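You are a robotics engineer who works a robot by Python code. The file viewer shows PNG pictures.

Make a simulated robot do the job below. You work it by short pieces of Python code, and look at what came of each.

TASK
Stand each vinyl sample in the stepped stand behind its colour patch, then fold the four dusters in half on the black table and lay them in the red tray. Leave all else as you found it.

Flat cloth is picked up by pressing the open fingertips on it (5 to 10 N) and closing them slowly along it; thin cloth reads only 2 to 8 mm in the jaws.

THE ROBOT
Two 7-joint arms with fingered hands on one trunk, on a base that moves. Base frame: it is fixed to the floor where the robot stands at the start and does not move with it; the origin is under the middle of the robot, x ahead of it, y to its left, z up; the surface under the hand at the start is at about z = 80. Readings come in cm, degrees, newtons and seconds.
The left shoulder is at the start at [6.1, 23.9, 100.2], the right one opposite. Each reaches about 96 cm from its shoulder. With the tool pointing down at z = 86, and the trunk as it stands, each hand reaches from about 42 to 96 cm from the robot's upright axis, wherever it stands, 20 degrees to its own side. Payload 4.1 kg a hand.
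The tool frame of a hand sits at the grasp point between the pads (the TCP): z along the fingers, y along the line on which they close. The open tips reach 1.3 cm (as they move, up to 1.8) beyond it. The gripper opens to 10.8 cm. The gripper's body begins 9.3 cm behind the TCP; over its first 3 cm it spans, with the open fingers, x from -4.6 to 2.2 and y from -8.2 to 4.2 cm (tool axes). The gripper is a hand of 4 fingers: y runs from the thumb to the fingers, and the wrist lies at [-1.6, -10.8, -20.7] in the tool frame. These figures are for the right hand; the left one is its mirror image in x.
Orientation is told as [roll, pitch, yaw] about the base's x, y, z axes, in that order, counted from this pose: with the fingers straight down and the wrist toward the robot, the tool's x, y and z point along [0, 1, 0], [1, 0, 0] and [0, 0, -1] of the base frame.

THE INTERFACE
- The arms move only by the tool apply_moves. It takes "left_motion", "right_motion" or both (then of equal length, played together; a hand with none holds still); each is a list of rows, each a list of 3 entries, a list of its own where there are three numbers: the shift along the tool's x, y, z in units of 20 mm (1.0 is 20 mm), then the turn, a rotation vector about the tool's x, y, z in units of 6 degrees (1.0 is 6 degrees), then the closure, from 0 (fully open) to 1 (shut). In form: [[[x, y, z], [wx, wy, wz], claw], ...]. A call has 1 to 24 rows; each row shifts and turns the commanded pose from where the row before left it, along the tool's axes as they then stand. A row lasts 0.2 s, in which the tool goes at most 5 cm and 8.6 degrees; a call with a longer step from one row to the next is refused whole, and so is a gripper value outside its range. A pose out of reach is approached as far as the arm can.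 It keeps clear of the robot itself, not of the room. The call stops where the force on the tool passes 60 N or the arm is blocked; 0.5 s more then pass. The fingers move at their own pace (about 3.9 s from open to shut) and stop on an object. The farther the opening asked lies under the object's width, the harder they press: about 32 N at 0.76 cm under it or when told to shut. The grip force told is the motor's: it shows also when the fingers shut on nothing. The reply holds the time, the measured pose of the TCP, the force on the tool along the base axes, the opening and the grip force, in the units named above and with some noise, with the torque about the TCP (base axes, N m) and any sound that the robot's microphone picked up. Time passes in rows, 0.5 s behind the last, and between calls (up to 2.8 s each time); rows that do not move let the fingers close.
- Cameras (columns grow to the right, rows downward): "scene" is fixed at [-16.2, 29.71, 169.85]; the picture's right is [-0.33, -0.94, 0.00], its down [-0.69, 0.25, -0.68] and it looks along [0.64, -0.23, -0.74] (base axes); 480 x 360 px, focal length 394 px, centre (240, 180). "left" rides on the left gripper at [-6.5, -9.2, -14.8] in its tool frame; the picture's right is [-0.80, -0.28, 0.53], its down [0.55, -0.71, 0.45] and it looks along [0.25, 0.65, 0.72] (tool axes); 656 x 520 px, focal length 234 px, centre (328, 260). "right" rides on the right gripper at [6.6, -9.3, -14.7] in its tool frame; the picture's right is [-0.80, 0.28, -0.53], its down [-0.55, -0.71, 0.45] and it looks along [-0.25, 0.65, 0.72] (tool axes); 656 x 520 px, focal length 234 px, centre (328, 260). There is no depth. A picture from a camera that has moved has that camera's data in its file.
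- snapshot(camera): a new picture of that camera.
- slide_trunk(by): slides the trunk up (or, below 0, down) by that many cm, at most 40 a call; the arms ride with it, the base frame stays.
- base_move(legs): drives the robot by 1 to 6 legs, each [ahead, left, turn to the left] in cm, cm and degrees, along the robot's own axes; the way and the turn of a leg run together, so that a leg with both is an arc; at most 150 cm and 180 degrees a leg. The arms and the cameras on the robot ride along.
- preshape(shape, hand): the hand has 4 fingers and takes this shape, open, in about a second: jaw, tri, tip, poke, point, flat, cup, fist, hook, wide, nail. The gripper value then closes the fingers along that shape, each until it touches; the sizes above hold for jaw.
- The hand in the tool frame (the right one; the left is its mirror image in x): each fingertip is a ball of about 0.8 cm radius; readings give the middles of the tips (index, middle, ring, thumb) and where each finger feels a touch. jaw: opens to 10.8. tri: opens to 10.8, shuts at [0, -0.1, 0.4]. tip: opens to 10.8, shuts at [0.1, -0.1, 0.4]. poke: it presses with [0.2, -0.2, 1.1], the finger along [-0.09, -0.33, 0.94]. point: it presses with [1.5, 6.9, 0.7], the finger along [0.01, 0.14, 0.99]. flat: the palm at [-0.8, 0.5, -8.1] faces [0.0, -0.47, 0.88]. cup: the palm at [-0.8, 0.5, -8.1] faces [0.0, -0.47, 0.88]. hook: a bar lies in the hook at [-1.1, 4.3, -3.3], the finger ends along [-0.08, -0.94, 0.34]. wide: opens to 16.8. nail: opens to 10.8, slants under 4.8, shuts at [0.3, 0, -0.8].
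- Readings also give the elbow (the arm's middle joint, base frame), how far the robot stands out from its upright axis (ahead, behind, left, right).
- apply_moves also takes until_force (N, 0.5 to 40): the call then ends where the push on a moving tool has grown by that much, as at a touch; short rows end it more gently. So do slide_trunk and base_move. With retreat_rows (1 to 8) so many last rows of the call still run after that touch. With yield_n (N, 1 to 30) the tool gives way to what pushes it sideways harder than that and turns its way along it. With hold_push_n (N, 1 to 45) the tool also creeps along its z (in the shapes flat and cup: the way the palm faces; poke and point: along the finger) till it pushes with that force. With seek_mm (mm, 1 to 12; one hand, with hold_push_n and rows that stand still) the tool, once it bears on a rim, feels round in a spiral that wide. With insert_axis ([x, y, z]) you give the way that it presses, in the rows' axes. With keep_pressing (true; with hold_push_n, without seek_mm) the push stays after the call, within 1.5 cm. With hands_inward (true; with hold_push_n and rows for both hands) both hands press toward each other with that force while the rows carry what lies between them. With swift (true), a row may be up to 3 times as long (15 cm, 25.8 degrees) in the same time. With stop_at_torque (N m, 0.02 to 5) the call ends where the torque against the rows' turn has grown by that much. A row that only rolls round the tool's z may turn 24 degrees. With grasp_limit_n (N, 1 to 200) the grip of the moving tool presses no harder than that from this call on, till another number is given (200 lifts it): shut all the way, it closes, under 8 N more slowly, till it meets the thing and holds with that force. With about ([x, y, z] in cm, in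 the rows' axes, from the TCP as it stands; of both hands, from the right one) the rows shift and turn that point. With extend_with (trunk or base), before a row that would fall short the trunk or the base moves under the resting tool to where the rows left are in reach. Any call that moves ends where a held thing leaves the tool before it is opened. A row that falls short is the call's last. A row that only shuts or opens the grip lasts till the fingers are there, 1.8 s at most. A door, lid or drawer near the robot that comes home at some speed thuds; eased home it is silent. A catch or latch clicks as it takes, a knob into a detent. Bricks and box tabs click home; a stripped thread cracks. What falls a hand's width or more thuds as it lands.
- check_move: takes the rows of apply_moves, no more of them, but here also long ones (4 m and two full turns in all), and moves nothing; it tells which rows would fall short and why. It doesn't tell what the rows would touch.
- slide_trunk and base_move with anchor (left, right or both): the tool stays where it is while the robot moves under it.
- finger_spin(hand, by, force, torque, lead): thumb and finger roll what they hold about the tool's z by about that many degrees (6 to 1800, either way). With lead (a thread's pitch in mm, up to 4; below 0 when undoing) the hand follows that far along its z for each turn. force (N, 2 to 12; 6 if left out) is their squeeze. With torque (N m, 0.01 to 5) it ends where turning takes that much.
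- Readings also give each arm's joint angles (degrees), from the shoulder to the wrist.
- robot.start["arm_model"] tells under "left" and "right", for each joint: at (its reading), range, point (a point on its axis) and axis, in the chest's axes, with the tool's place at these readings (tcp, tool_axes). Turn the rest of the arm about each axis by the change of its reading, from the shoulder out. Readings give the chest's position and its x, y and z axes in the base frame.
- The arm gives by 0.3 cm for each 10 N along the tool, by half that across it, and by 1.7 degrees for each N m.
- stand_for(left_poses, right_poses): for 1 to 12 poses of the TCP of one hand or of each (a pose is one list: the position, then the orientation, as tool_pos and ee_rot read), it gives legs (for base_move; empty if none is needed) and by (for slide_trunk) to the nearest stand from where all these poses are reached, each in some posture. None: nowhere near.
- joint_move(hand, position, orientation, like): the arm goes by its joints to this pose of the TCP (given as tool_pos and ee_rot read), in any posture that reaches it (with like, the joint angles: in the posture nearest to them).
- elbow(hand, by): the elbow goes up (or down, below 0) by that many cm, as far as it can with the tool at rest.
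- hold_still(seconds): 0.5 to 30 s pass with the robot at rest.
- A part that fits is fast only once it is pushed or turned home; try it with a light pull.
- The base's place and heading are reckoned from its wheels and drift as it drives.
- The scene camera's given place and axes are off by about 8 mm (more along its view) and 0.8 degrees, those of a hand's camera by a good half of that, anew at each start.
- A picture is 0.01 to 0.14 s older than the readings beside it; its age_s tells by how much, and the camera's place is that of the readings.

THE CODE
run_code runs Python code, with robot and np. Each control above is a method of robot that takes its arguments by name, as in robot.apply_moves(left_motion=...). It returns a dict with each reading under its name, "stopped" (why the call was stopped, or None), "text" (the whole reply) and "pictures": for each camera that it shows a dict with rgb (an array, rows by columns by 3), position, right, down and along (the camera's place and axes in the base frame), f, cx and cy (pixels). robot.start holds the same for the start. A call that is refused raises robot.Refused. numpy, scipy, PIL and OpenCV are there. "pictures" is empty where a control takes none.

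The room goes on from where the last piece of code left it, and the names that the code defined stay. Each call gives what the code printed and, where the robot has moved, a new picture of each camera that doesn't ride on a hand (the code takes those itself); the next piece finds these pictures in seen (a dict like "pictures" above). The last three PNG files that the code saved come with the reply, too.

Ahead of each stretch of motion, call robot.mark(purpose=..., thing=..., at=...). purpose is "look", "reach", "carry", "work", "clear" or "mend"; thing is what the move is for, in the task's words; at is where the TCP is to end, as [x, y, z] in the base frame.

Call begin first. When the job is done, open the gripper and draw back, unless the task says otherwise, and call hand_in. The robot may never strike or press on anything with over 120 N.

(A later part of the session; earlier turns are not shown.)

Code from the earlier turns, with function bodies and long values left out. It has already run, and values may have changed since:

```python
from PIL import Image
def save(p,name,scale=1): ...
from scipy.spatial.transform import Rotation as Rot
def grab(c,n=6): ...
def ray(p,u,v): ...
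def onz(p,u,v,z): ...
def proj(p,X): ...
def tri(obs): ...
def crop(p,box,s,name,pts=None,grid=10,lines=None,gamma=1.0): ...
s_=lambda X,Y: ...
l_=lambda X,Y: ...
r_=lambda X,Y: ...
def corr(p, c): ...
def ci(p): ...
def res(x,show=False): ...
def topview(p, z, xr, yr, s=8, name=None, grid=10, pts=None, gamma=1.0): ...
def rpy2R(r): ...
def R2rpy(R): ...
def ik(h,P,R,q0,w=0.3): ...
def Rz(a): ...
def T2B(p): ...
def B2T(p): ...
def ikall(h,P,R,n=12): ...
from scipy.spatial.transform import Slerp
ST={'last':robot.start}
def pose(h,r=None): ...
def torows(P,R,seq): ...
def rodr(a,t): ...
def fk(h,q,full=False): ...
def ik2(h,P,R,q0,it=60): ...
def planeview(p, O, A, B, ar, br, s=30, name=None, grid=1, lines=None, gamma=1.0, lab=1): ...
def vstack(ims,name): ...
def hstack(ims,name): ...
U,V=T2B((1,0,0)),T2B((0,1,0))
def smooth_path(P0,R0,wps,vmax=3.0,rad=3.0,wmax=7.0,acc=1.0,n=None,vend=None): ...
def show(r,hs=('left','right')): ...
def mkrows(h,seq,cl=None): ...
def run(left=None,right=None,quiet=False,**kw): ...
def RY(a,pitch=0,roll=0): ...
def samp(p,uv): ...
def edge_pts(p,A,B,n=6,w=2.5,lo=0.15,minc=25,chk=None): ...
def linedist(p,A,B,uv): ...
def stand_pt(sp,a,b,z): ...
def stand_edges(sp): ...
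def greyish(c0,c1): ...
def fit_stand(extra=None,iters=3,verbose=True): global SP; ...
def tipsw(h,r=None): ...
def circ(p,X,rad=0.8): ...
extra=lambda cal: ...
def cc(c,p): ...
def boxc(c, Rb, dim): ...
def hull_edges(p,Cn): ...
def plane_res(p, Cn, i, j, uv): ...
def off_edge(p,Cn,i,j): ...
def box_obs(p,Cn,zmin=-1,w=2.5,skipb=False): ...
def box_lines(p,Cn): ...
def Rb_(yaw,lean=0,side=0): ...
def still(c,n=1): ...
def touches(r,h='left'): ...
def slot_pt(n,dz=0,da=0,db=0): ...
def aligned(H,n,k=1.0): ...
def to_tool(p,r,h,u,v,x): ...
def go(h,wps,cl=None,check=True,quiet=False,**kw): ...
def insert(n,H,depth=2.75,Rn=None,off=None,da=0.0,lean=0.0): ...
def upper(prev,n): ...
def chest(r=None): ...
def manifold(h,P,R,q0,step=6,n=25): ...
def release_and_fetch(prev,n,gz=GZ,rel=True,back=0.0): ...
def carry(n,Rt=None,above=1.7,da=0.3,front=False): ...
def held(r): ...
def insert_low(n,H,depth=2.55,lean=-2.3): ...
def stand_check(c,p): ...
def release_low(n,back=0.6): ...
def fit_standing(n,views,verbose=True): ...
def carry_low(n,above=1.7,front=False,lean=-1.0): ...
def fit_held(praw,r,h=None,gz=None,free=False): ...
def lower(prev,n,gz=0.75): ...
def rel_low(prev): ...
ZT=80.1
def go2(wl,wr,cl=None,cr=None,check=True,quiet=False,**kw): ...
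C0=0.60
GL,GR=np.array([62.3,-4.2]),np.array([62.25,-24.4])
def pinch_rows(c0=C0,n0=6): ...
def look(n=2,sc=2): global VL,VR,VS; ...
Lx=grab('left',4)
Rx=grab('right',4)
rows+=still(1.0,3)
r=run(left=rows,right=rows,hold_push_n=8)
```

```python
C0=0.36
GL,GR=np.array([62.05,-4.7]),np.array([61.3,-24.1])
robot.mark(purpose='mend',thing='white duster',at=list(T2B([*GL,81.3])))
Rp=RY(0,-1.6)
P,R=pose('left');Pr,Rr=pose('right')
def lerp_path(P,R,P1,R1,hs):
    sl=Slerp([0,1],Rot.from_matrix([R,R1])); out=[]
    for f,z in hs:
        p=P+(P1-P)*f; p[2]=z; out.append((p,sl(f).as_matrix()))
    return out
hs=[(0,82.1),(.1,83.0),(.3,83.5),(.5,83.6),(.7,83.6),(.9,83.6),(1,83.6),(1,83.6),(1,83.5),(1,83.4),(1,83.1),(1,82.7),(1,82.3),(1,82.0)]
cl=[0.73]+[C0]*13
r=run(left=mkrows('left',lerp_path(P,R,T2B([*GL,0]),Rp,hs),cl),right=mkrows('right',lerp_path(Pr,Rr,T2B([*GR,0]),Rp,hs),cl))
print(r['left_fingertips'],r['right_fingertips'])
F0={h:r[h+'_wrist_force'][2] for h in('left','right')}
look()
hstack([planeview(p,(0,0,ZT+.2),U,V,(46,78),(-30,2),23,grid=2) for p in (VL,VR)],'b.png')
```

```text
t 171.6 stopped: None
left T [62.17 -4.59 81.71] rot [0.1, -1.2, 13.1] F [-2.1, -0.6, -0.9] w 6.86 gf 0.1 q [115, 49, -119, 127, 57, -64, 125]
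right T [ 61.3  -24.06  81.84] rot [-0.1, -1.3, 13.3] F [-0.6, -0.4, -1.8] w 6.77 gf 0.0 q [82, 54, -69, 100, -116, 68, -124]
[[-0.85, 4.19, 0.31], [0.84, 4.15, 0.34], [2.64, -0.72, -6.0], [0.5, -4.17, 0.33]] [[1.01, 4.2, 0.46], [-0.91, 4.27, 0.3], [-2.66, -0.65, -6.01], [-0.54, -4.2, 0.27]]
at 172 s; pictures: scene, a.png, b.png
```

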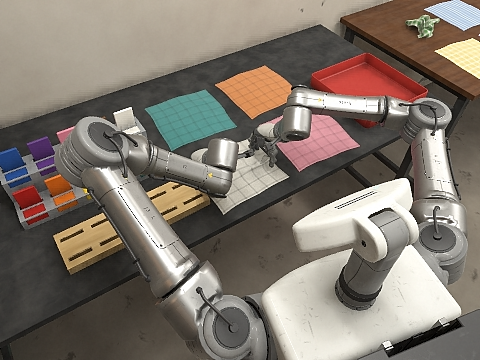

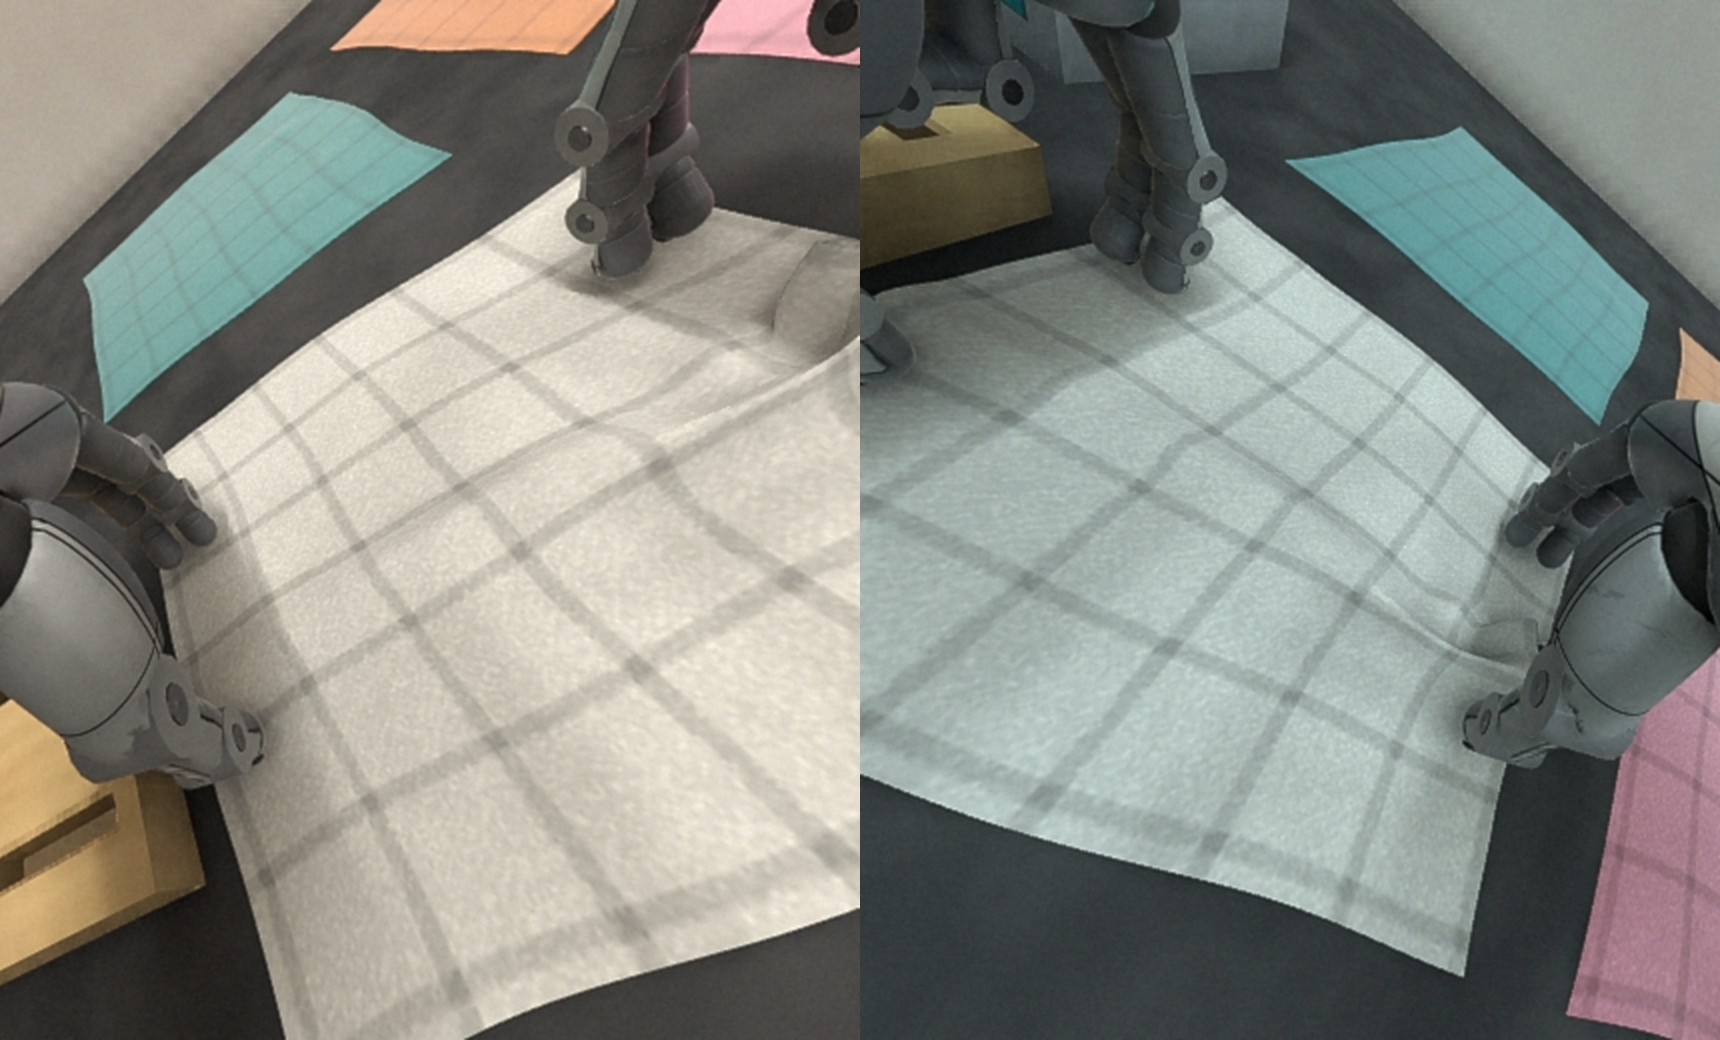

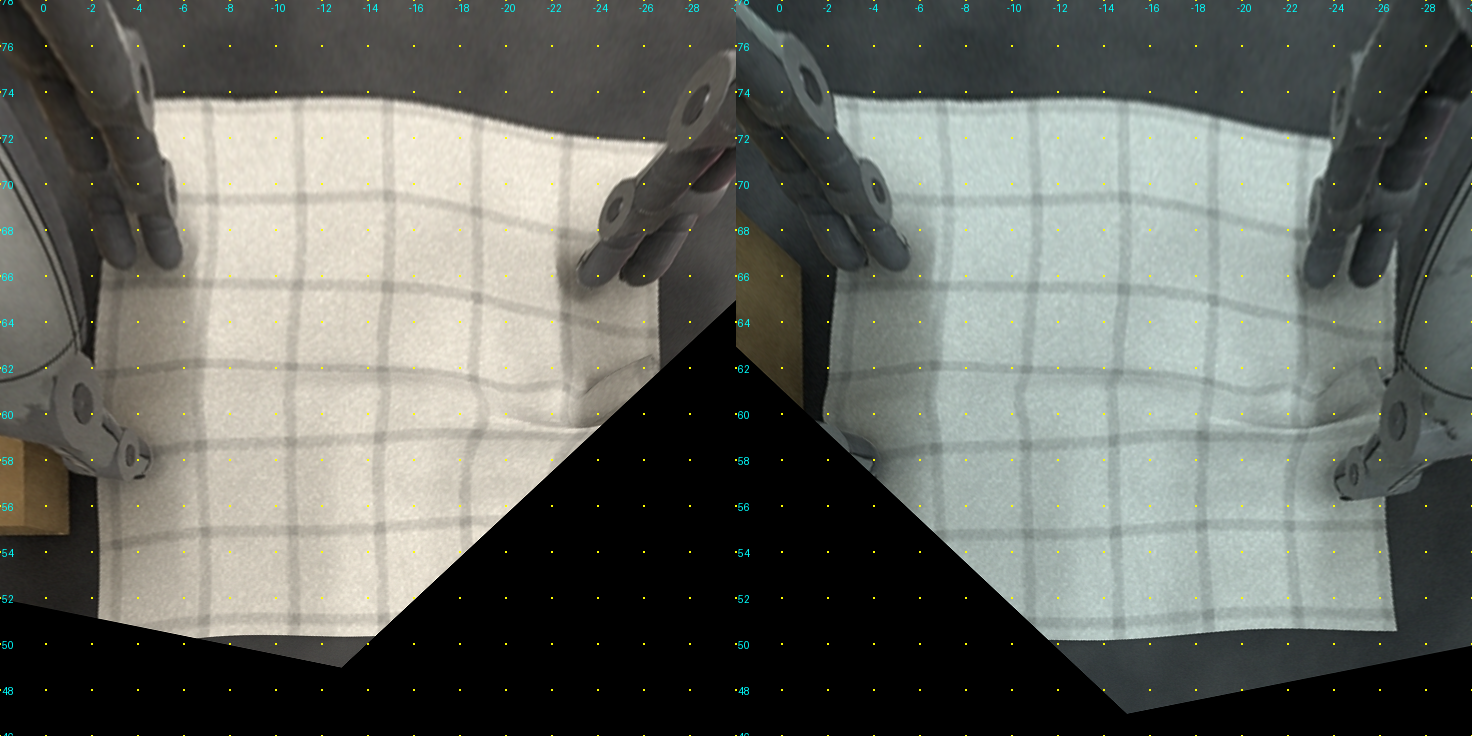

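```python
robot.mark(purpose='reach',thing='white duster',at=list(T2B([*GL,81.3])))
r=run(left=still(C0,5),right=still(C0,5),hold_push_n=8)
print(r['left_fingertips'],r['right_fingertips'])
print([l for l in r['text'].split('\n') if 'torque' in l or 'push' in l])
```

```text
t 172.9 stopped: None
left T [62.15 -4.59 81.29] rot [0.1, -0.8, 13.1] F [0.1, 1.4, 8.1] w 6.83 gf 0.0 q [114, 49, -119, 126, 57, -64, 124]
right T [ 61.32 -24.04  81.29] rot [-0.1, -0.9, 13.5] F [0.8, -2.1, 9.2] w 6.77 gf 0.0 q [82, 54, -69, 100, -116, 68, -125]
  | left_mean force: [-0.4, 0.54, 4.91]
  | right_mean force: [0.45, -0.89, 5.66]
  | right_touch: [-, -, -, [-0.13, -4.75, 1.27]]
[[-0.85, 4.19, 0.31], [0.84, 4.15, 0.34], [2.64, -0.72, -6.0], [0.45, -4.18, 0.28]] [[1.01, 4.2, 0.46], [-0.91, 4.27, 0.3], [-2.66, -0.65, -6.01], [-0.35, -4.14, 0.26]]
['left_wrist_torque: [-0.25, 0.22, 0.05]', 'right_wrist_torque: [0.0, 0.26, -0.1]']
at 173 s; pictures: scene
```

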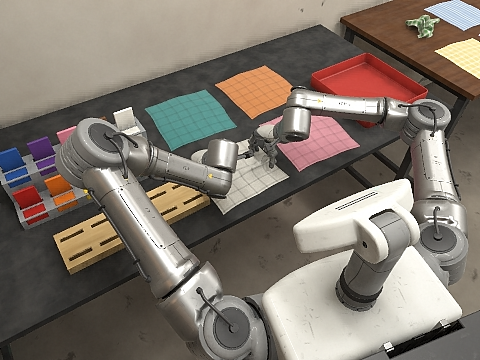

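```python
rows=[]
for c in np.arange(C0+0.04,0.885,0.04): rows+=still(c)
rows+=still(1.0,2)
r=run(left=rows,right=rows)
print(r['left_fingertips'],r['right_fingertips'])
look()
hstack([planeview(p,(0,0,ZT+.2),U,V,(46,78),(-30,2),23,grid=2) for p in (VL,VR)],'b.png')
```

```text
t 174.5 stopped: stopped in row 2 (right hand): the held thing left the tool; the commanded pose is now the measured one
left T [62.39 -4.59 81.26] rot [0.0, -1.6, 13.1] F [-0.3, 0.0, -0.8] w 3.23 gf 3.7 q [114, 49, -119, 127, 56, -64, 125]
right T [ 61.45 -24.03  81.35] rot [-0.1, -0.7, 13.5] F [0.6, 0.4, 0.6] w 6.27 gf 0.0 q [82, 54, -69, 100, -116, 68, -125]
  | left_mean force: [-0.02, 0.62, 6.21]
  | right_mean force: [-1.85, -2.96, 8.71]
  | stopped in row 2 (right hand): the held thing left the tool; the commanded pose is now the measured one
[[-0.86, 2.29, 0.43], [0.97, 2.23, 0.35], [2.68, -0.62, -6.86], [-0.09, -1.81, 0.25]] [[1.01, 3.77, 0.31], [-0.86, 3.73, 0.36], [-2.65, -0.76, -5.92], [-0.46, -4.05, 0.3]]
at 174 s; pictures: scene, a.png, b.png
```

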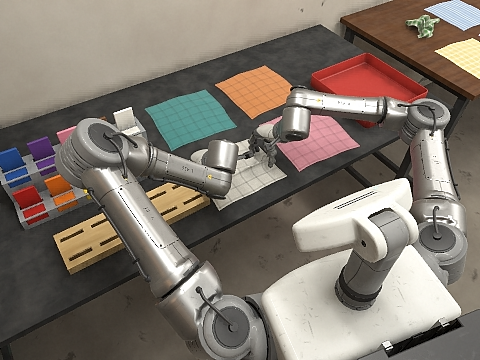

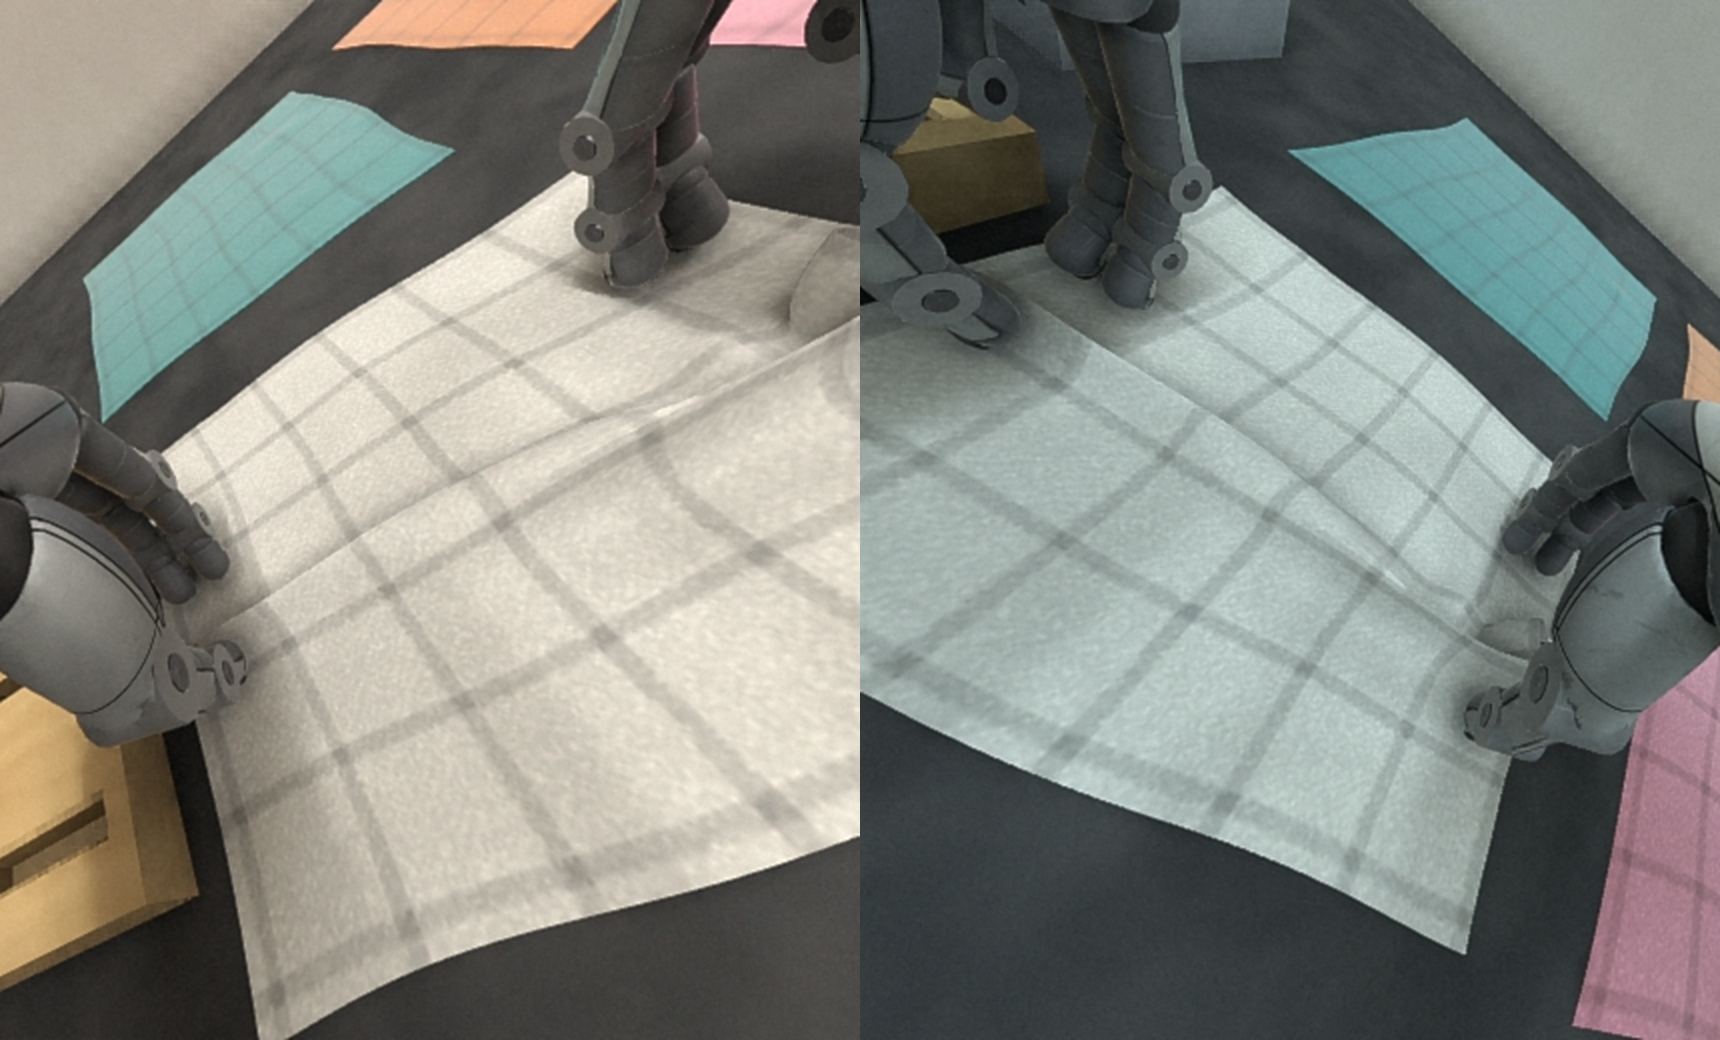

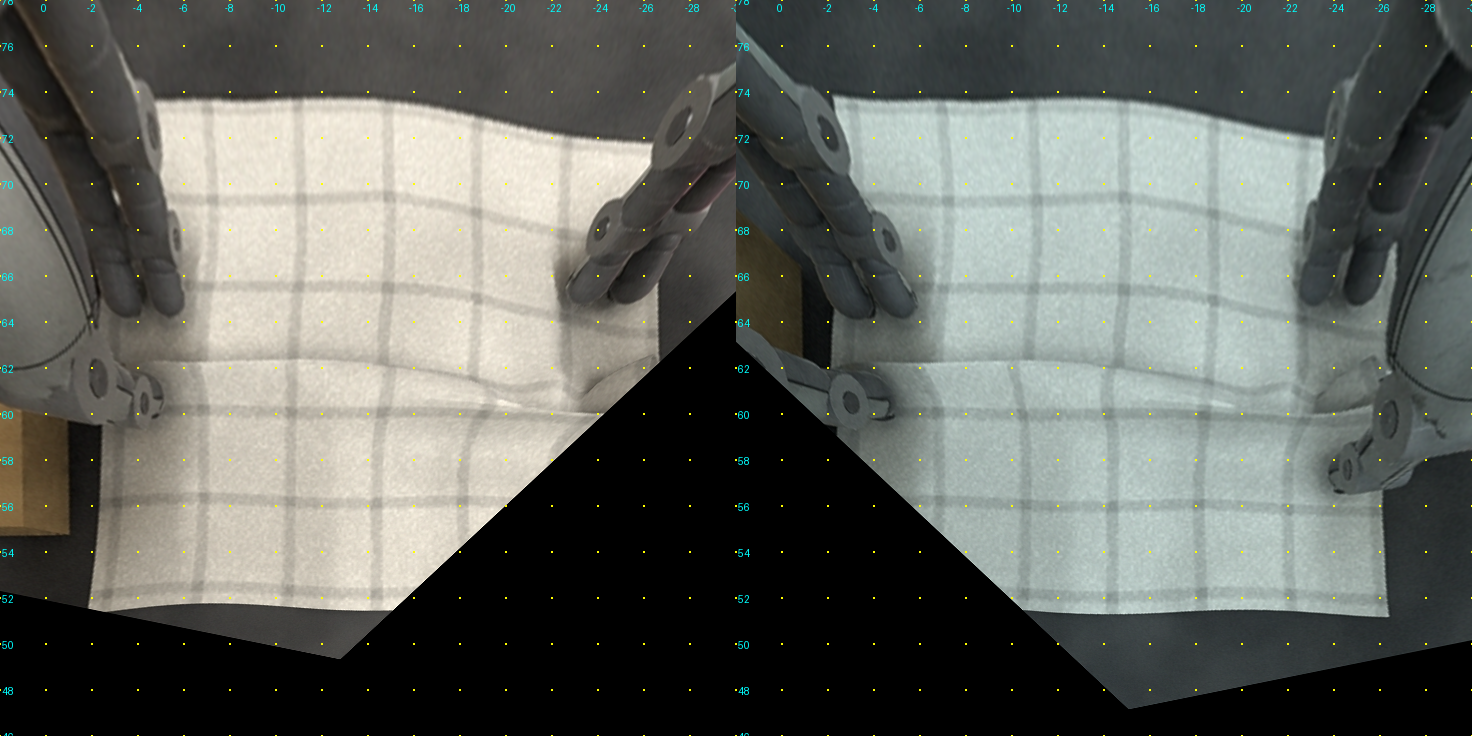

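```python
P,R=pose('left')
rl=mkrows('left',[(P+[0,0,-.12],RY(0,-0.6))],0.44)+still(0.44,1)+still(1.0,6)
rr=[[[0,0,0.07],[0,0,0],0.44]]+still(0.44,1)+still(1.0,6)
r=run(left=rl,right=rr,hold_push_n=9,grasp_limit_n=7.5)
print(r['left_fingertips'],r['right_fingertips'])
look()
hstack([planeview(p,(0,0,ZT+.2),U,V,(46,78),(-30,2),23,grid=2) for p in (VL,VR)],'b.png')
```

```text
t 177.8 stopped: stopped in row 8 (right hand): the held thing left the tool; the commanded pose is now the measured one
left T [62.65 -4.66 81.21] rot [-0.3, -1.6, 13.5] F [-1.3, -0.7, -2.6] w 1.09 gf 7.1 q [114, 49, -119, 126, 56, -64, 125]
right T [ 61.31 -24.13  81.19] rot [-0.1, 0.0, 13.5] F [-0.2, -1.2, -1.1] w 2.84 gf 7.8 q [82, 54, -70, 99, -115, 68, -126]
  | left_mean force: [2.24, 2.72, 9.43]
  | right_mean force: [-0.86, -1.36, 9.18]
  | stopped in row 8 (right hand): the held thing left the tool; the commanded pose is now the measured one
[[-0.77, 1.06, 0.31], [1.08, 0.99, 0.29], [2.68, -0.29, -7.1], [-0.12, -0.43, -0.01]] [[0.93, 1.0, 0.29], [-0.85, 2.1, 0.22], [-2.7, -0.35, -7.05], [-0.11, -1.89, 0.04]]
at 179 s; pictures: scene, a.png, b.png
```

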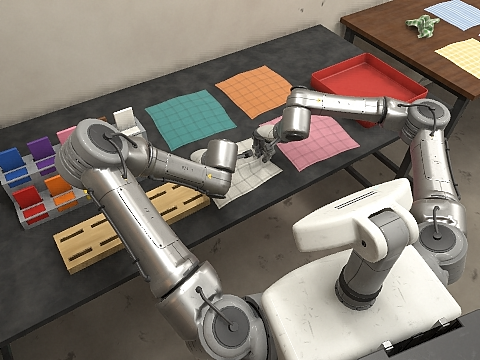

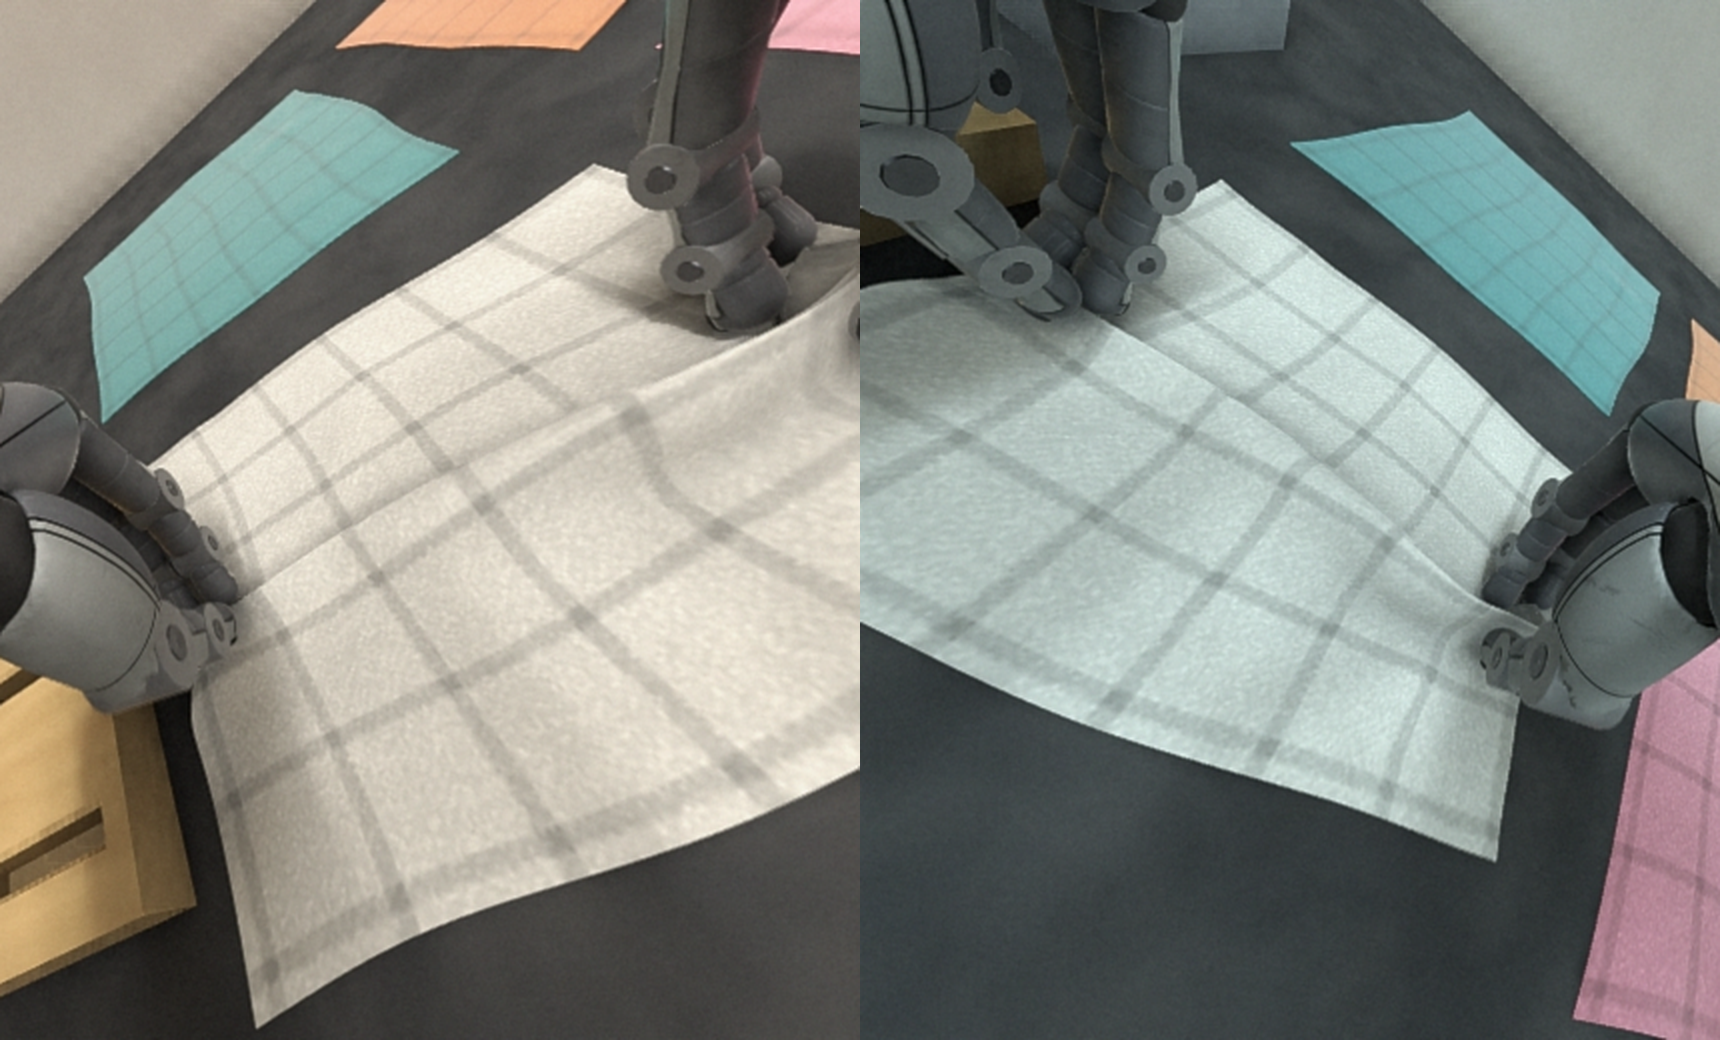

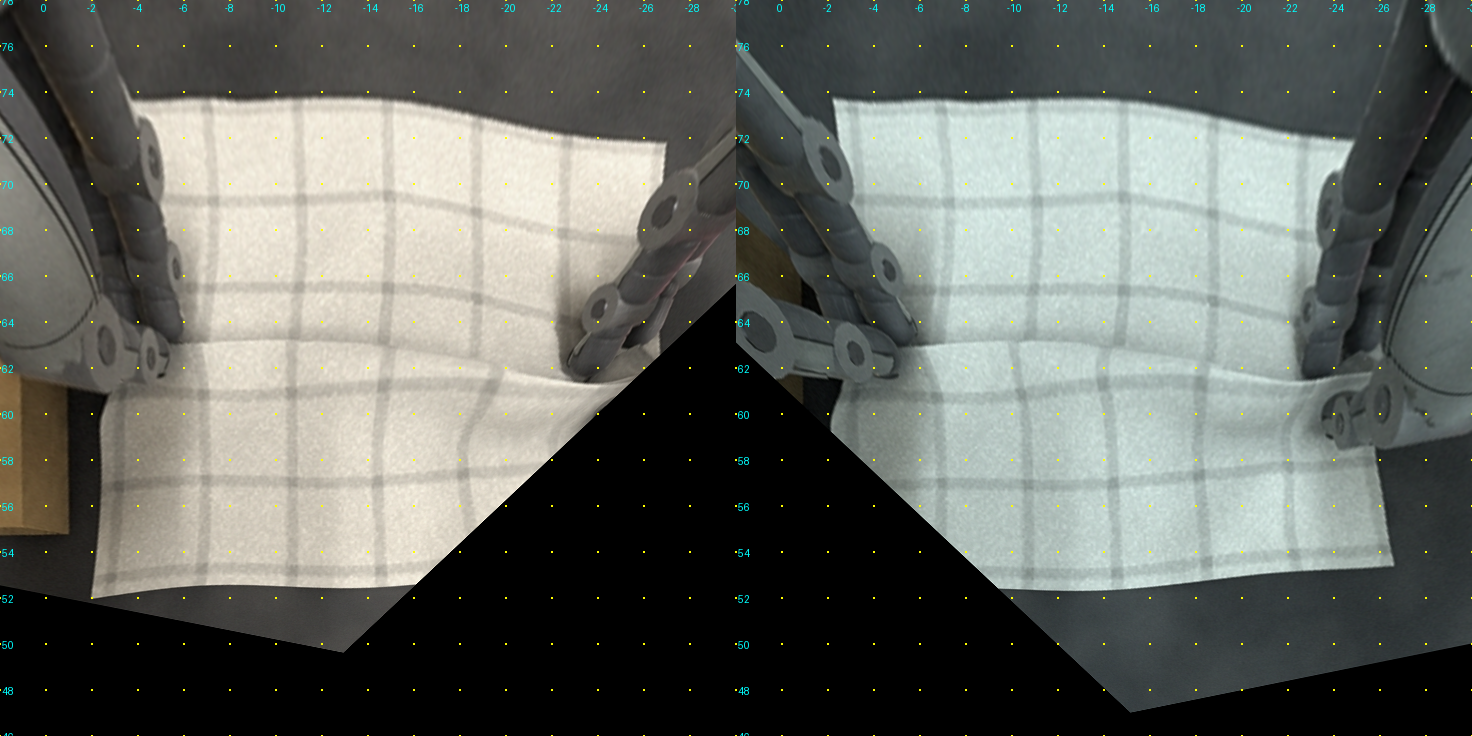

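```python
r=run(left=still(1.0,3),right=still(1.0,3),grasp_limit_n=200)
print(r['left_fingertips'],r['right_fingertips'])
P,R=pose('left');Pr,Rr=pose('right')
robot.mark(purpose='work',thing='white duster',at=list(P+[0,0,3]))
r=go2([(P+[0,0,3],R)],[(Pr+[0,0,3],Rr)],cl=1.0,vmax=0.8,acc=.4)
print(r['left_fingertips'],r['right_fingertips'])
look()
```

```text
t 181.2 stopped: None
left T [62.63 -4.57 81.32] rot [-0.3, -1.6, 13.5] F [-2.1, 1.6, 1.3] w 0.0 gf 32.1 q [114, 49, -119, 126, 56, -64, 125]
right T [ 61.28 -24.07  81.34] rot [0.0, -0.2, 13.5] F [-1.3, -3.2, 3.4] w 0.0 gf 32.2 q [82, 54, -69, 100, -116, 68, -126]
  | left_mean force: [-1.61, -0.29, -0.5]
  | right_mean force: [-0.15, -2.1, 2.79]
[[-1.11, 1.06, 0.54], [1.02, -0.97, -0.45], [2.68, -0.29, -7.1], [-0.41, 0.56, -0.18]] [[0.93, 0.37, 0.34], [-1.1, 0.06, -0.03], [-2.71, -0.35, -6.91], [0.11, -0.76, 0.31]]
t 183.1 stopped: None
left T [62.61 -4.56 84.21] rot [-0.3, -1.5, 13.5] F [-1.1, 0.8, -0.3] w 0.0 gf 2.5 q [117, 51, -117, 127, 60, -65, 122]
right T [ 61.29 -24.06  84.16] rot [-0.1, -0.2, 13.5] F [-2.3, -0.2, -1.3] w 0.0 gf 31.6 q [84, 54, -68, 99, -113, 70, -127]
[[-1.28, 0.78, 0.53], [1.02, -0.69, -0.11], [2.75, -0.3, -7.26], [-0.43, 0.46, -0.27]] [[1.2, 0.27, 0.57], [-1.12, 0.05, 0.09], [-2.71, -0.35, -6.91], [0.15, -0.54, 0.13]]
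at 183 s; pictures: scene, a.png
```

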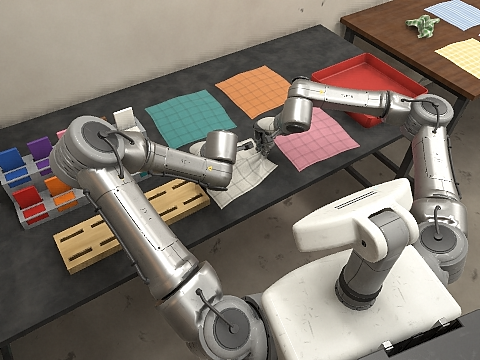

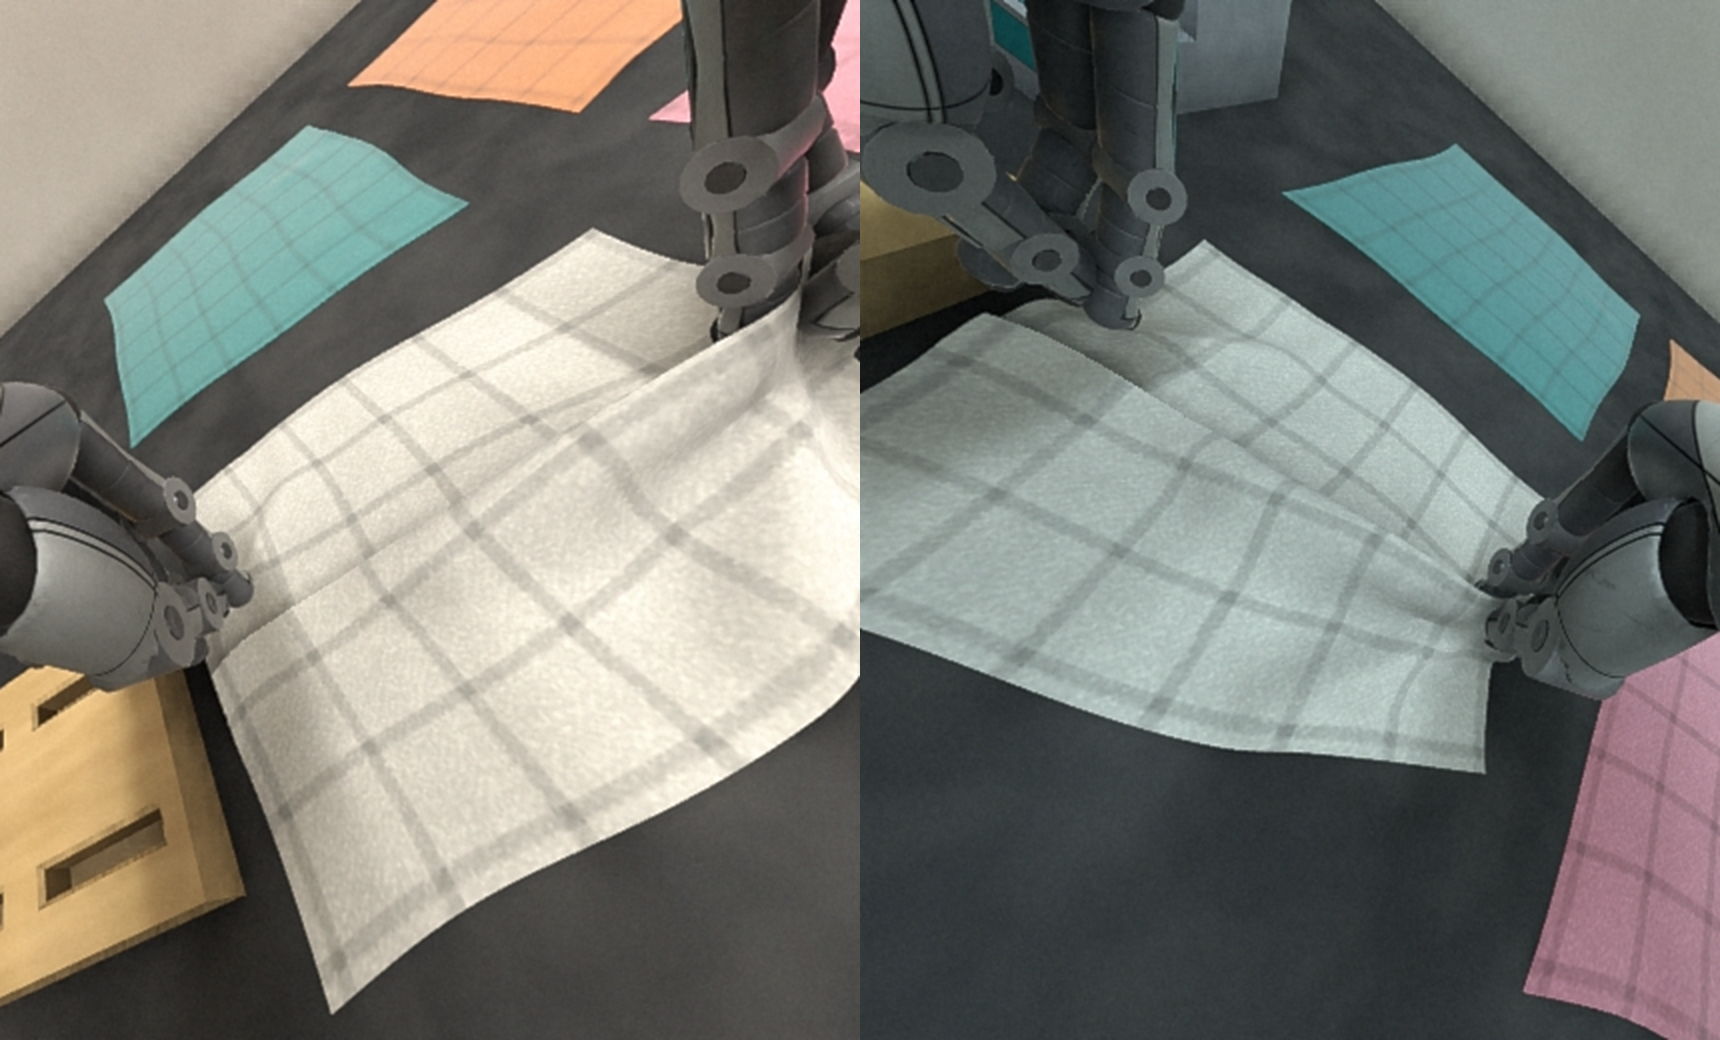

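```python
print('NR',B2T(onz(VR,312.5,386,80.2)),'FR',B2T(onz(VL,522.5,114.5,80.2)))
C0=0.30
robot.mark(purpose='mend',thing='white duster',at=list(T2B([61.1,-24.1,82.0])))
Rp=RY(0,2.0)
P,R=pose('left');Pr,Rr=pose('right')
hl=[(f,z) for f,z in zip(np.linspace(.08,1,13),[84.2]*7+[84.0,83.7,83.3,82.9,82.5,82.2])]
hr=[(f,z) for f,z in zip(np.linspace(.08,1,13),[83.7,83.1,82.6,82.4]+[82.4]*7+[82.3,82.2])]
r=run(left=mkrows('left',lerp_path(P,R,T2B([61.2,-4.8,0]),Rp,hl),C0),right=mkrows('right',lerp_path(Pr,Rr,T2B([61.1,-24.0,0]),Rp,hr),[1.0,1.0]+[C0]*11),grasp_limit_n=12)
print(r['left_fingertips'],r['right_fingertips'])
look()
hstack([planeview(p,(0,0,ZT+.1),U,V,(46,78),(-30,2),23,grid=2) for p in (VL,VR)],'b.png')
```

```text
NR [ 56.42190352 -26.7111113   80.2       ] FR [ 71.80320151 -27.01815358  80.2       ]
t 186.0 stopped: None
left T [61.24 -4.85 82.22] rot [-0.1, 1.7, 13.5] F [0.1, -0.2, -1.2] w 7.33 gf 0.0 q [116, 50, -117, 127, 62, -64, 123]
right T [ 61.15 -24.11  82.27] rot [0.0, 1.8, 13.4] F [-1.4, -1.7, -2.8] w 7.66 gf 0.0 q [83, 54, -69, 98, -112, 69, -127]
[[-0.89, 4.5, 0.47], [0.88, 4.59, 0.4], [2.7, -0.79, -5.89], [0.42, -4.46, 0.18]] [[1.03, 4.51, 0.41], [-0.97, 4.47, 0.46], [-2.69, -0.62, -6.02], [-0.46, -4.52, 0.33]]
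at 186 s; pictures: scene, a.png, b.png
```

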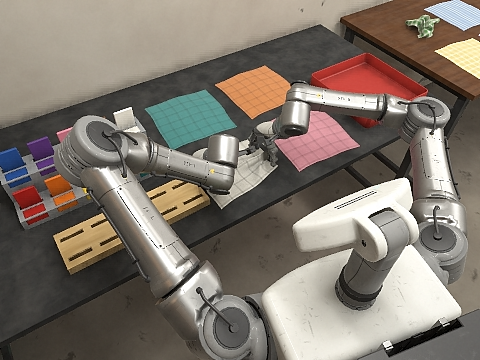

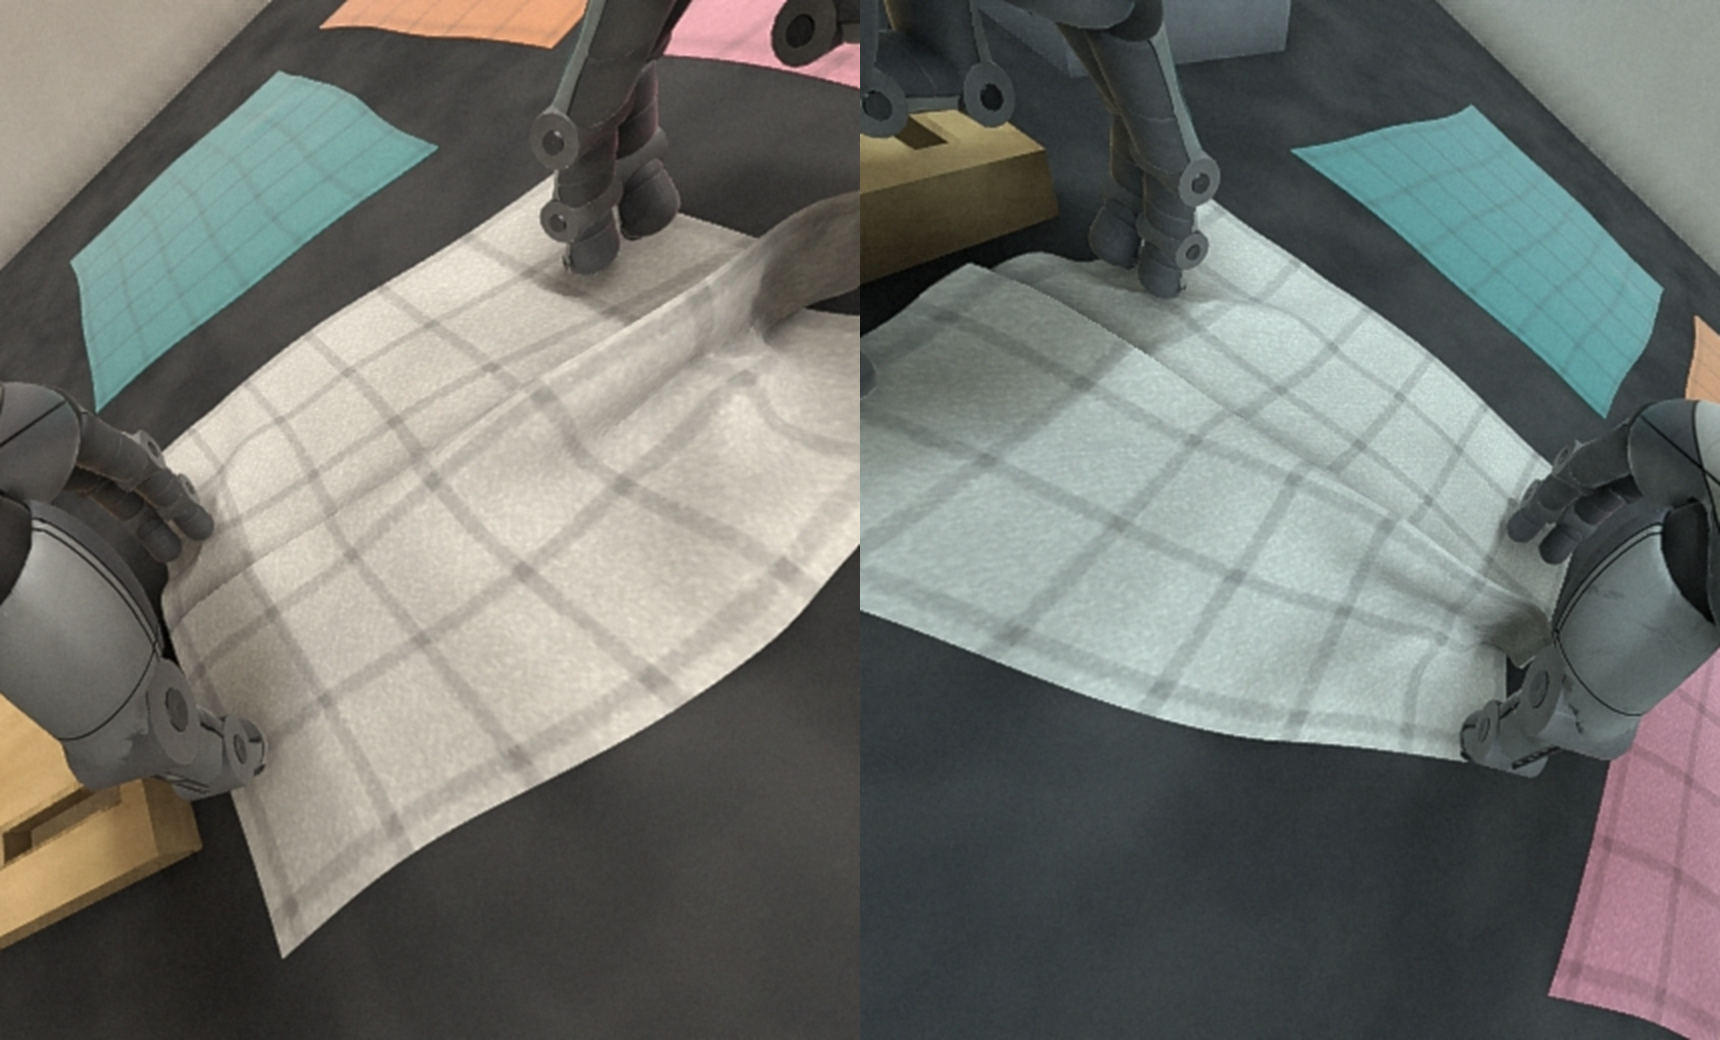

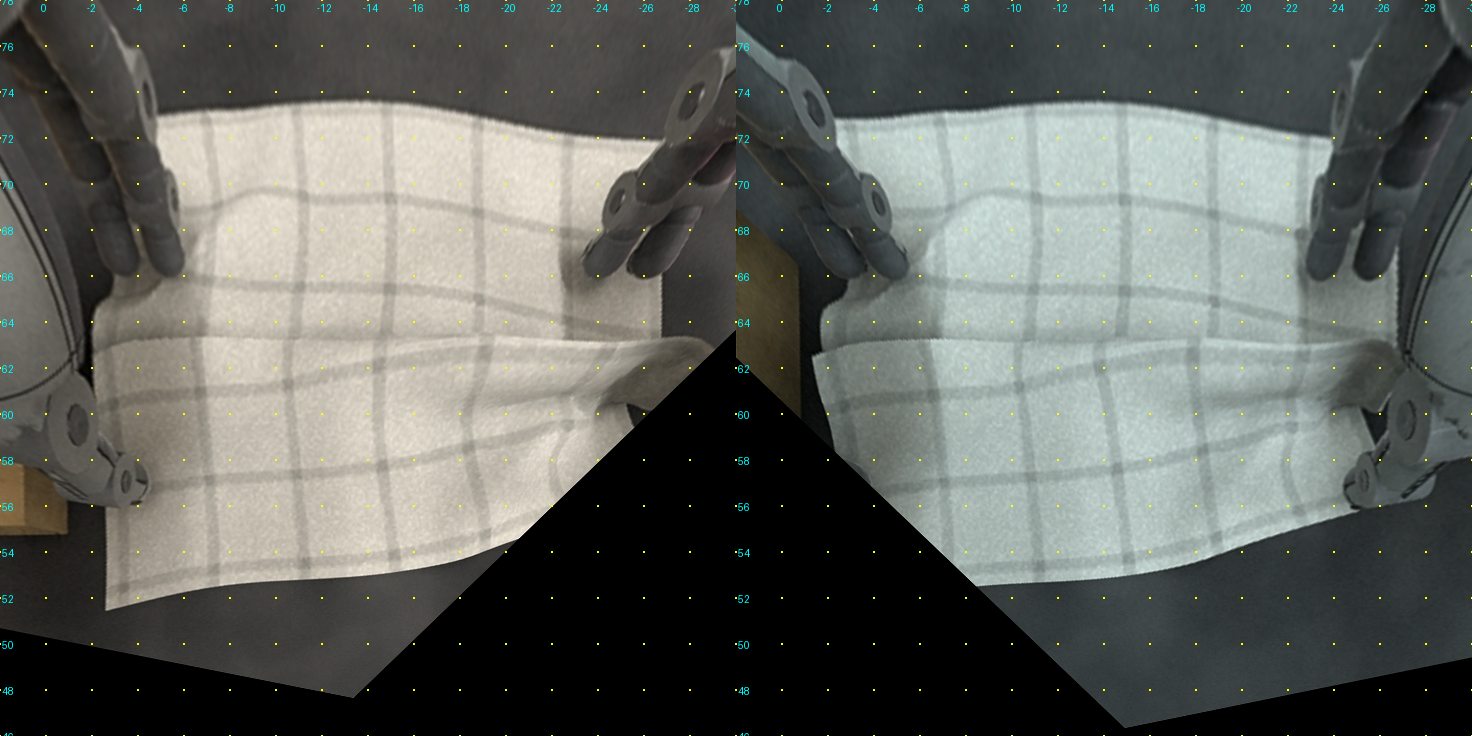

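```python
def thumb_pose(h,uv,pitch,clear,yaw=0):
    R=RY(yaw,pitch); t=np.array(ST['last'][h+'_fingertips'][3])
    return T2B([uv[0],uv[1],80.0+1.05+clear])-R@t,R
pl_,Rl=thumb_pose('left',(55.5,-4.8),-8,0.35); pr_,Rr_=thumb_pose('right',(58.0,-23.6),-14,0.45)
robot.mark(purpose='mend',thing='white duster',at=list(pr_-7.6*U))
P,R=pose('left');Pr,Rr=pose('right')
r=go2([(pl_+[0,0,.6],Rl),(pl_,Rl)],[(pr_+[0,0,.9],Rr_),(pr_,Rr_)],cl=C0,vmax=1.5,wmax=5,rad=.5)
def shift_rows(h,d,n,c,R=None):
    R=pose(h)[1] if R is None else R
    w=np.sin(np.linspace(0,np.pi,n+2)[1:-1])**0.6; w/=w.sum()
    return [[list(map(float,R.T@(np.array(d)*x)/2)),[0,0,0],float(c)] for x in w]
r=run(left=still(C0,3)+shift_rows('left',-2.9*U,10,C0),right=still(C0,3)+shift_rows('right',-7.8*U,10,C0),hold_push_n=5)
look()
hstack([planeview(p,(0,0,ZT+.1),U,V,(44,76),(-30,2),23,grid=2) for p in (VL,VR)],'b.png')
```

```text
t 187.5 stopped: None
left T [59.81 -5.19 82.12] rot [0.2, -7.6, 13.1] F [-0.5, 0.2, -0.9] w 7.33 gf 0.0 q [115, 48, -119, 133, 50, -72, 133]
right T [ 62.31 -23.12  82.85] rot [0.1, -13.7, 13.0] F [-2.6, 0.1, -1.6] w 7.66 gf 0.0 q [81, 55, -68, 109, -131, 66, -113]
t 190.6 stopped: None
left T [57.17 -5.15 81.8 ] rot [0.2, -7.4, 13.2] F [3.1, 1.1, 4.2] w 7.75 gf 0.2 q [114, 47, -118, 136, 50, -76, 136]
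right T [ 55.07 -23.01  82.11] rot [0.0, -13.5, 13.0] F [5.8, 2.8, 9.9] w 7.79 gf 0.0 q [79, 60, -68, 123, -133, 72, -106]
  | left_touch: [-, -, -, [0.06, -5.11, 1.23]]
  | right_touch: [-, -, -, [-0.14, -4.63, 1.11]]
at 191 s; pictures: scene, a.png, b.png
```

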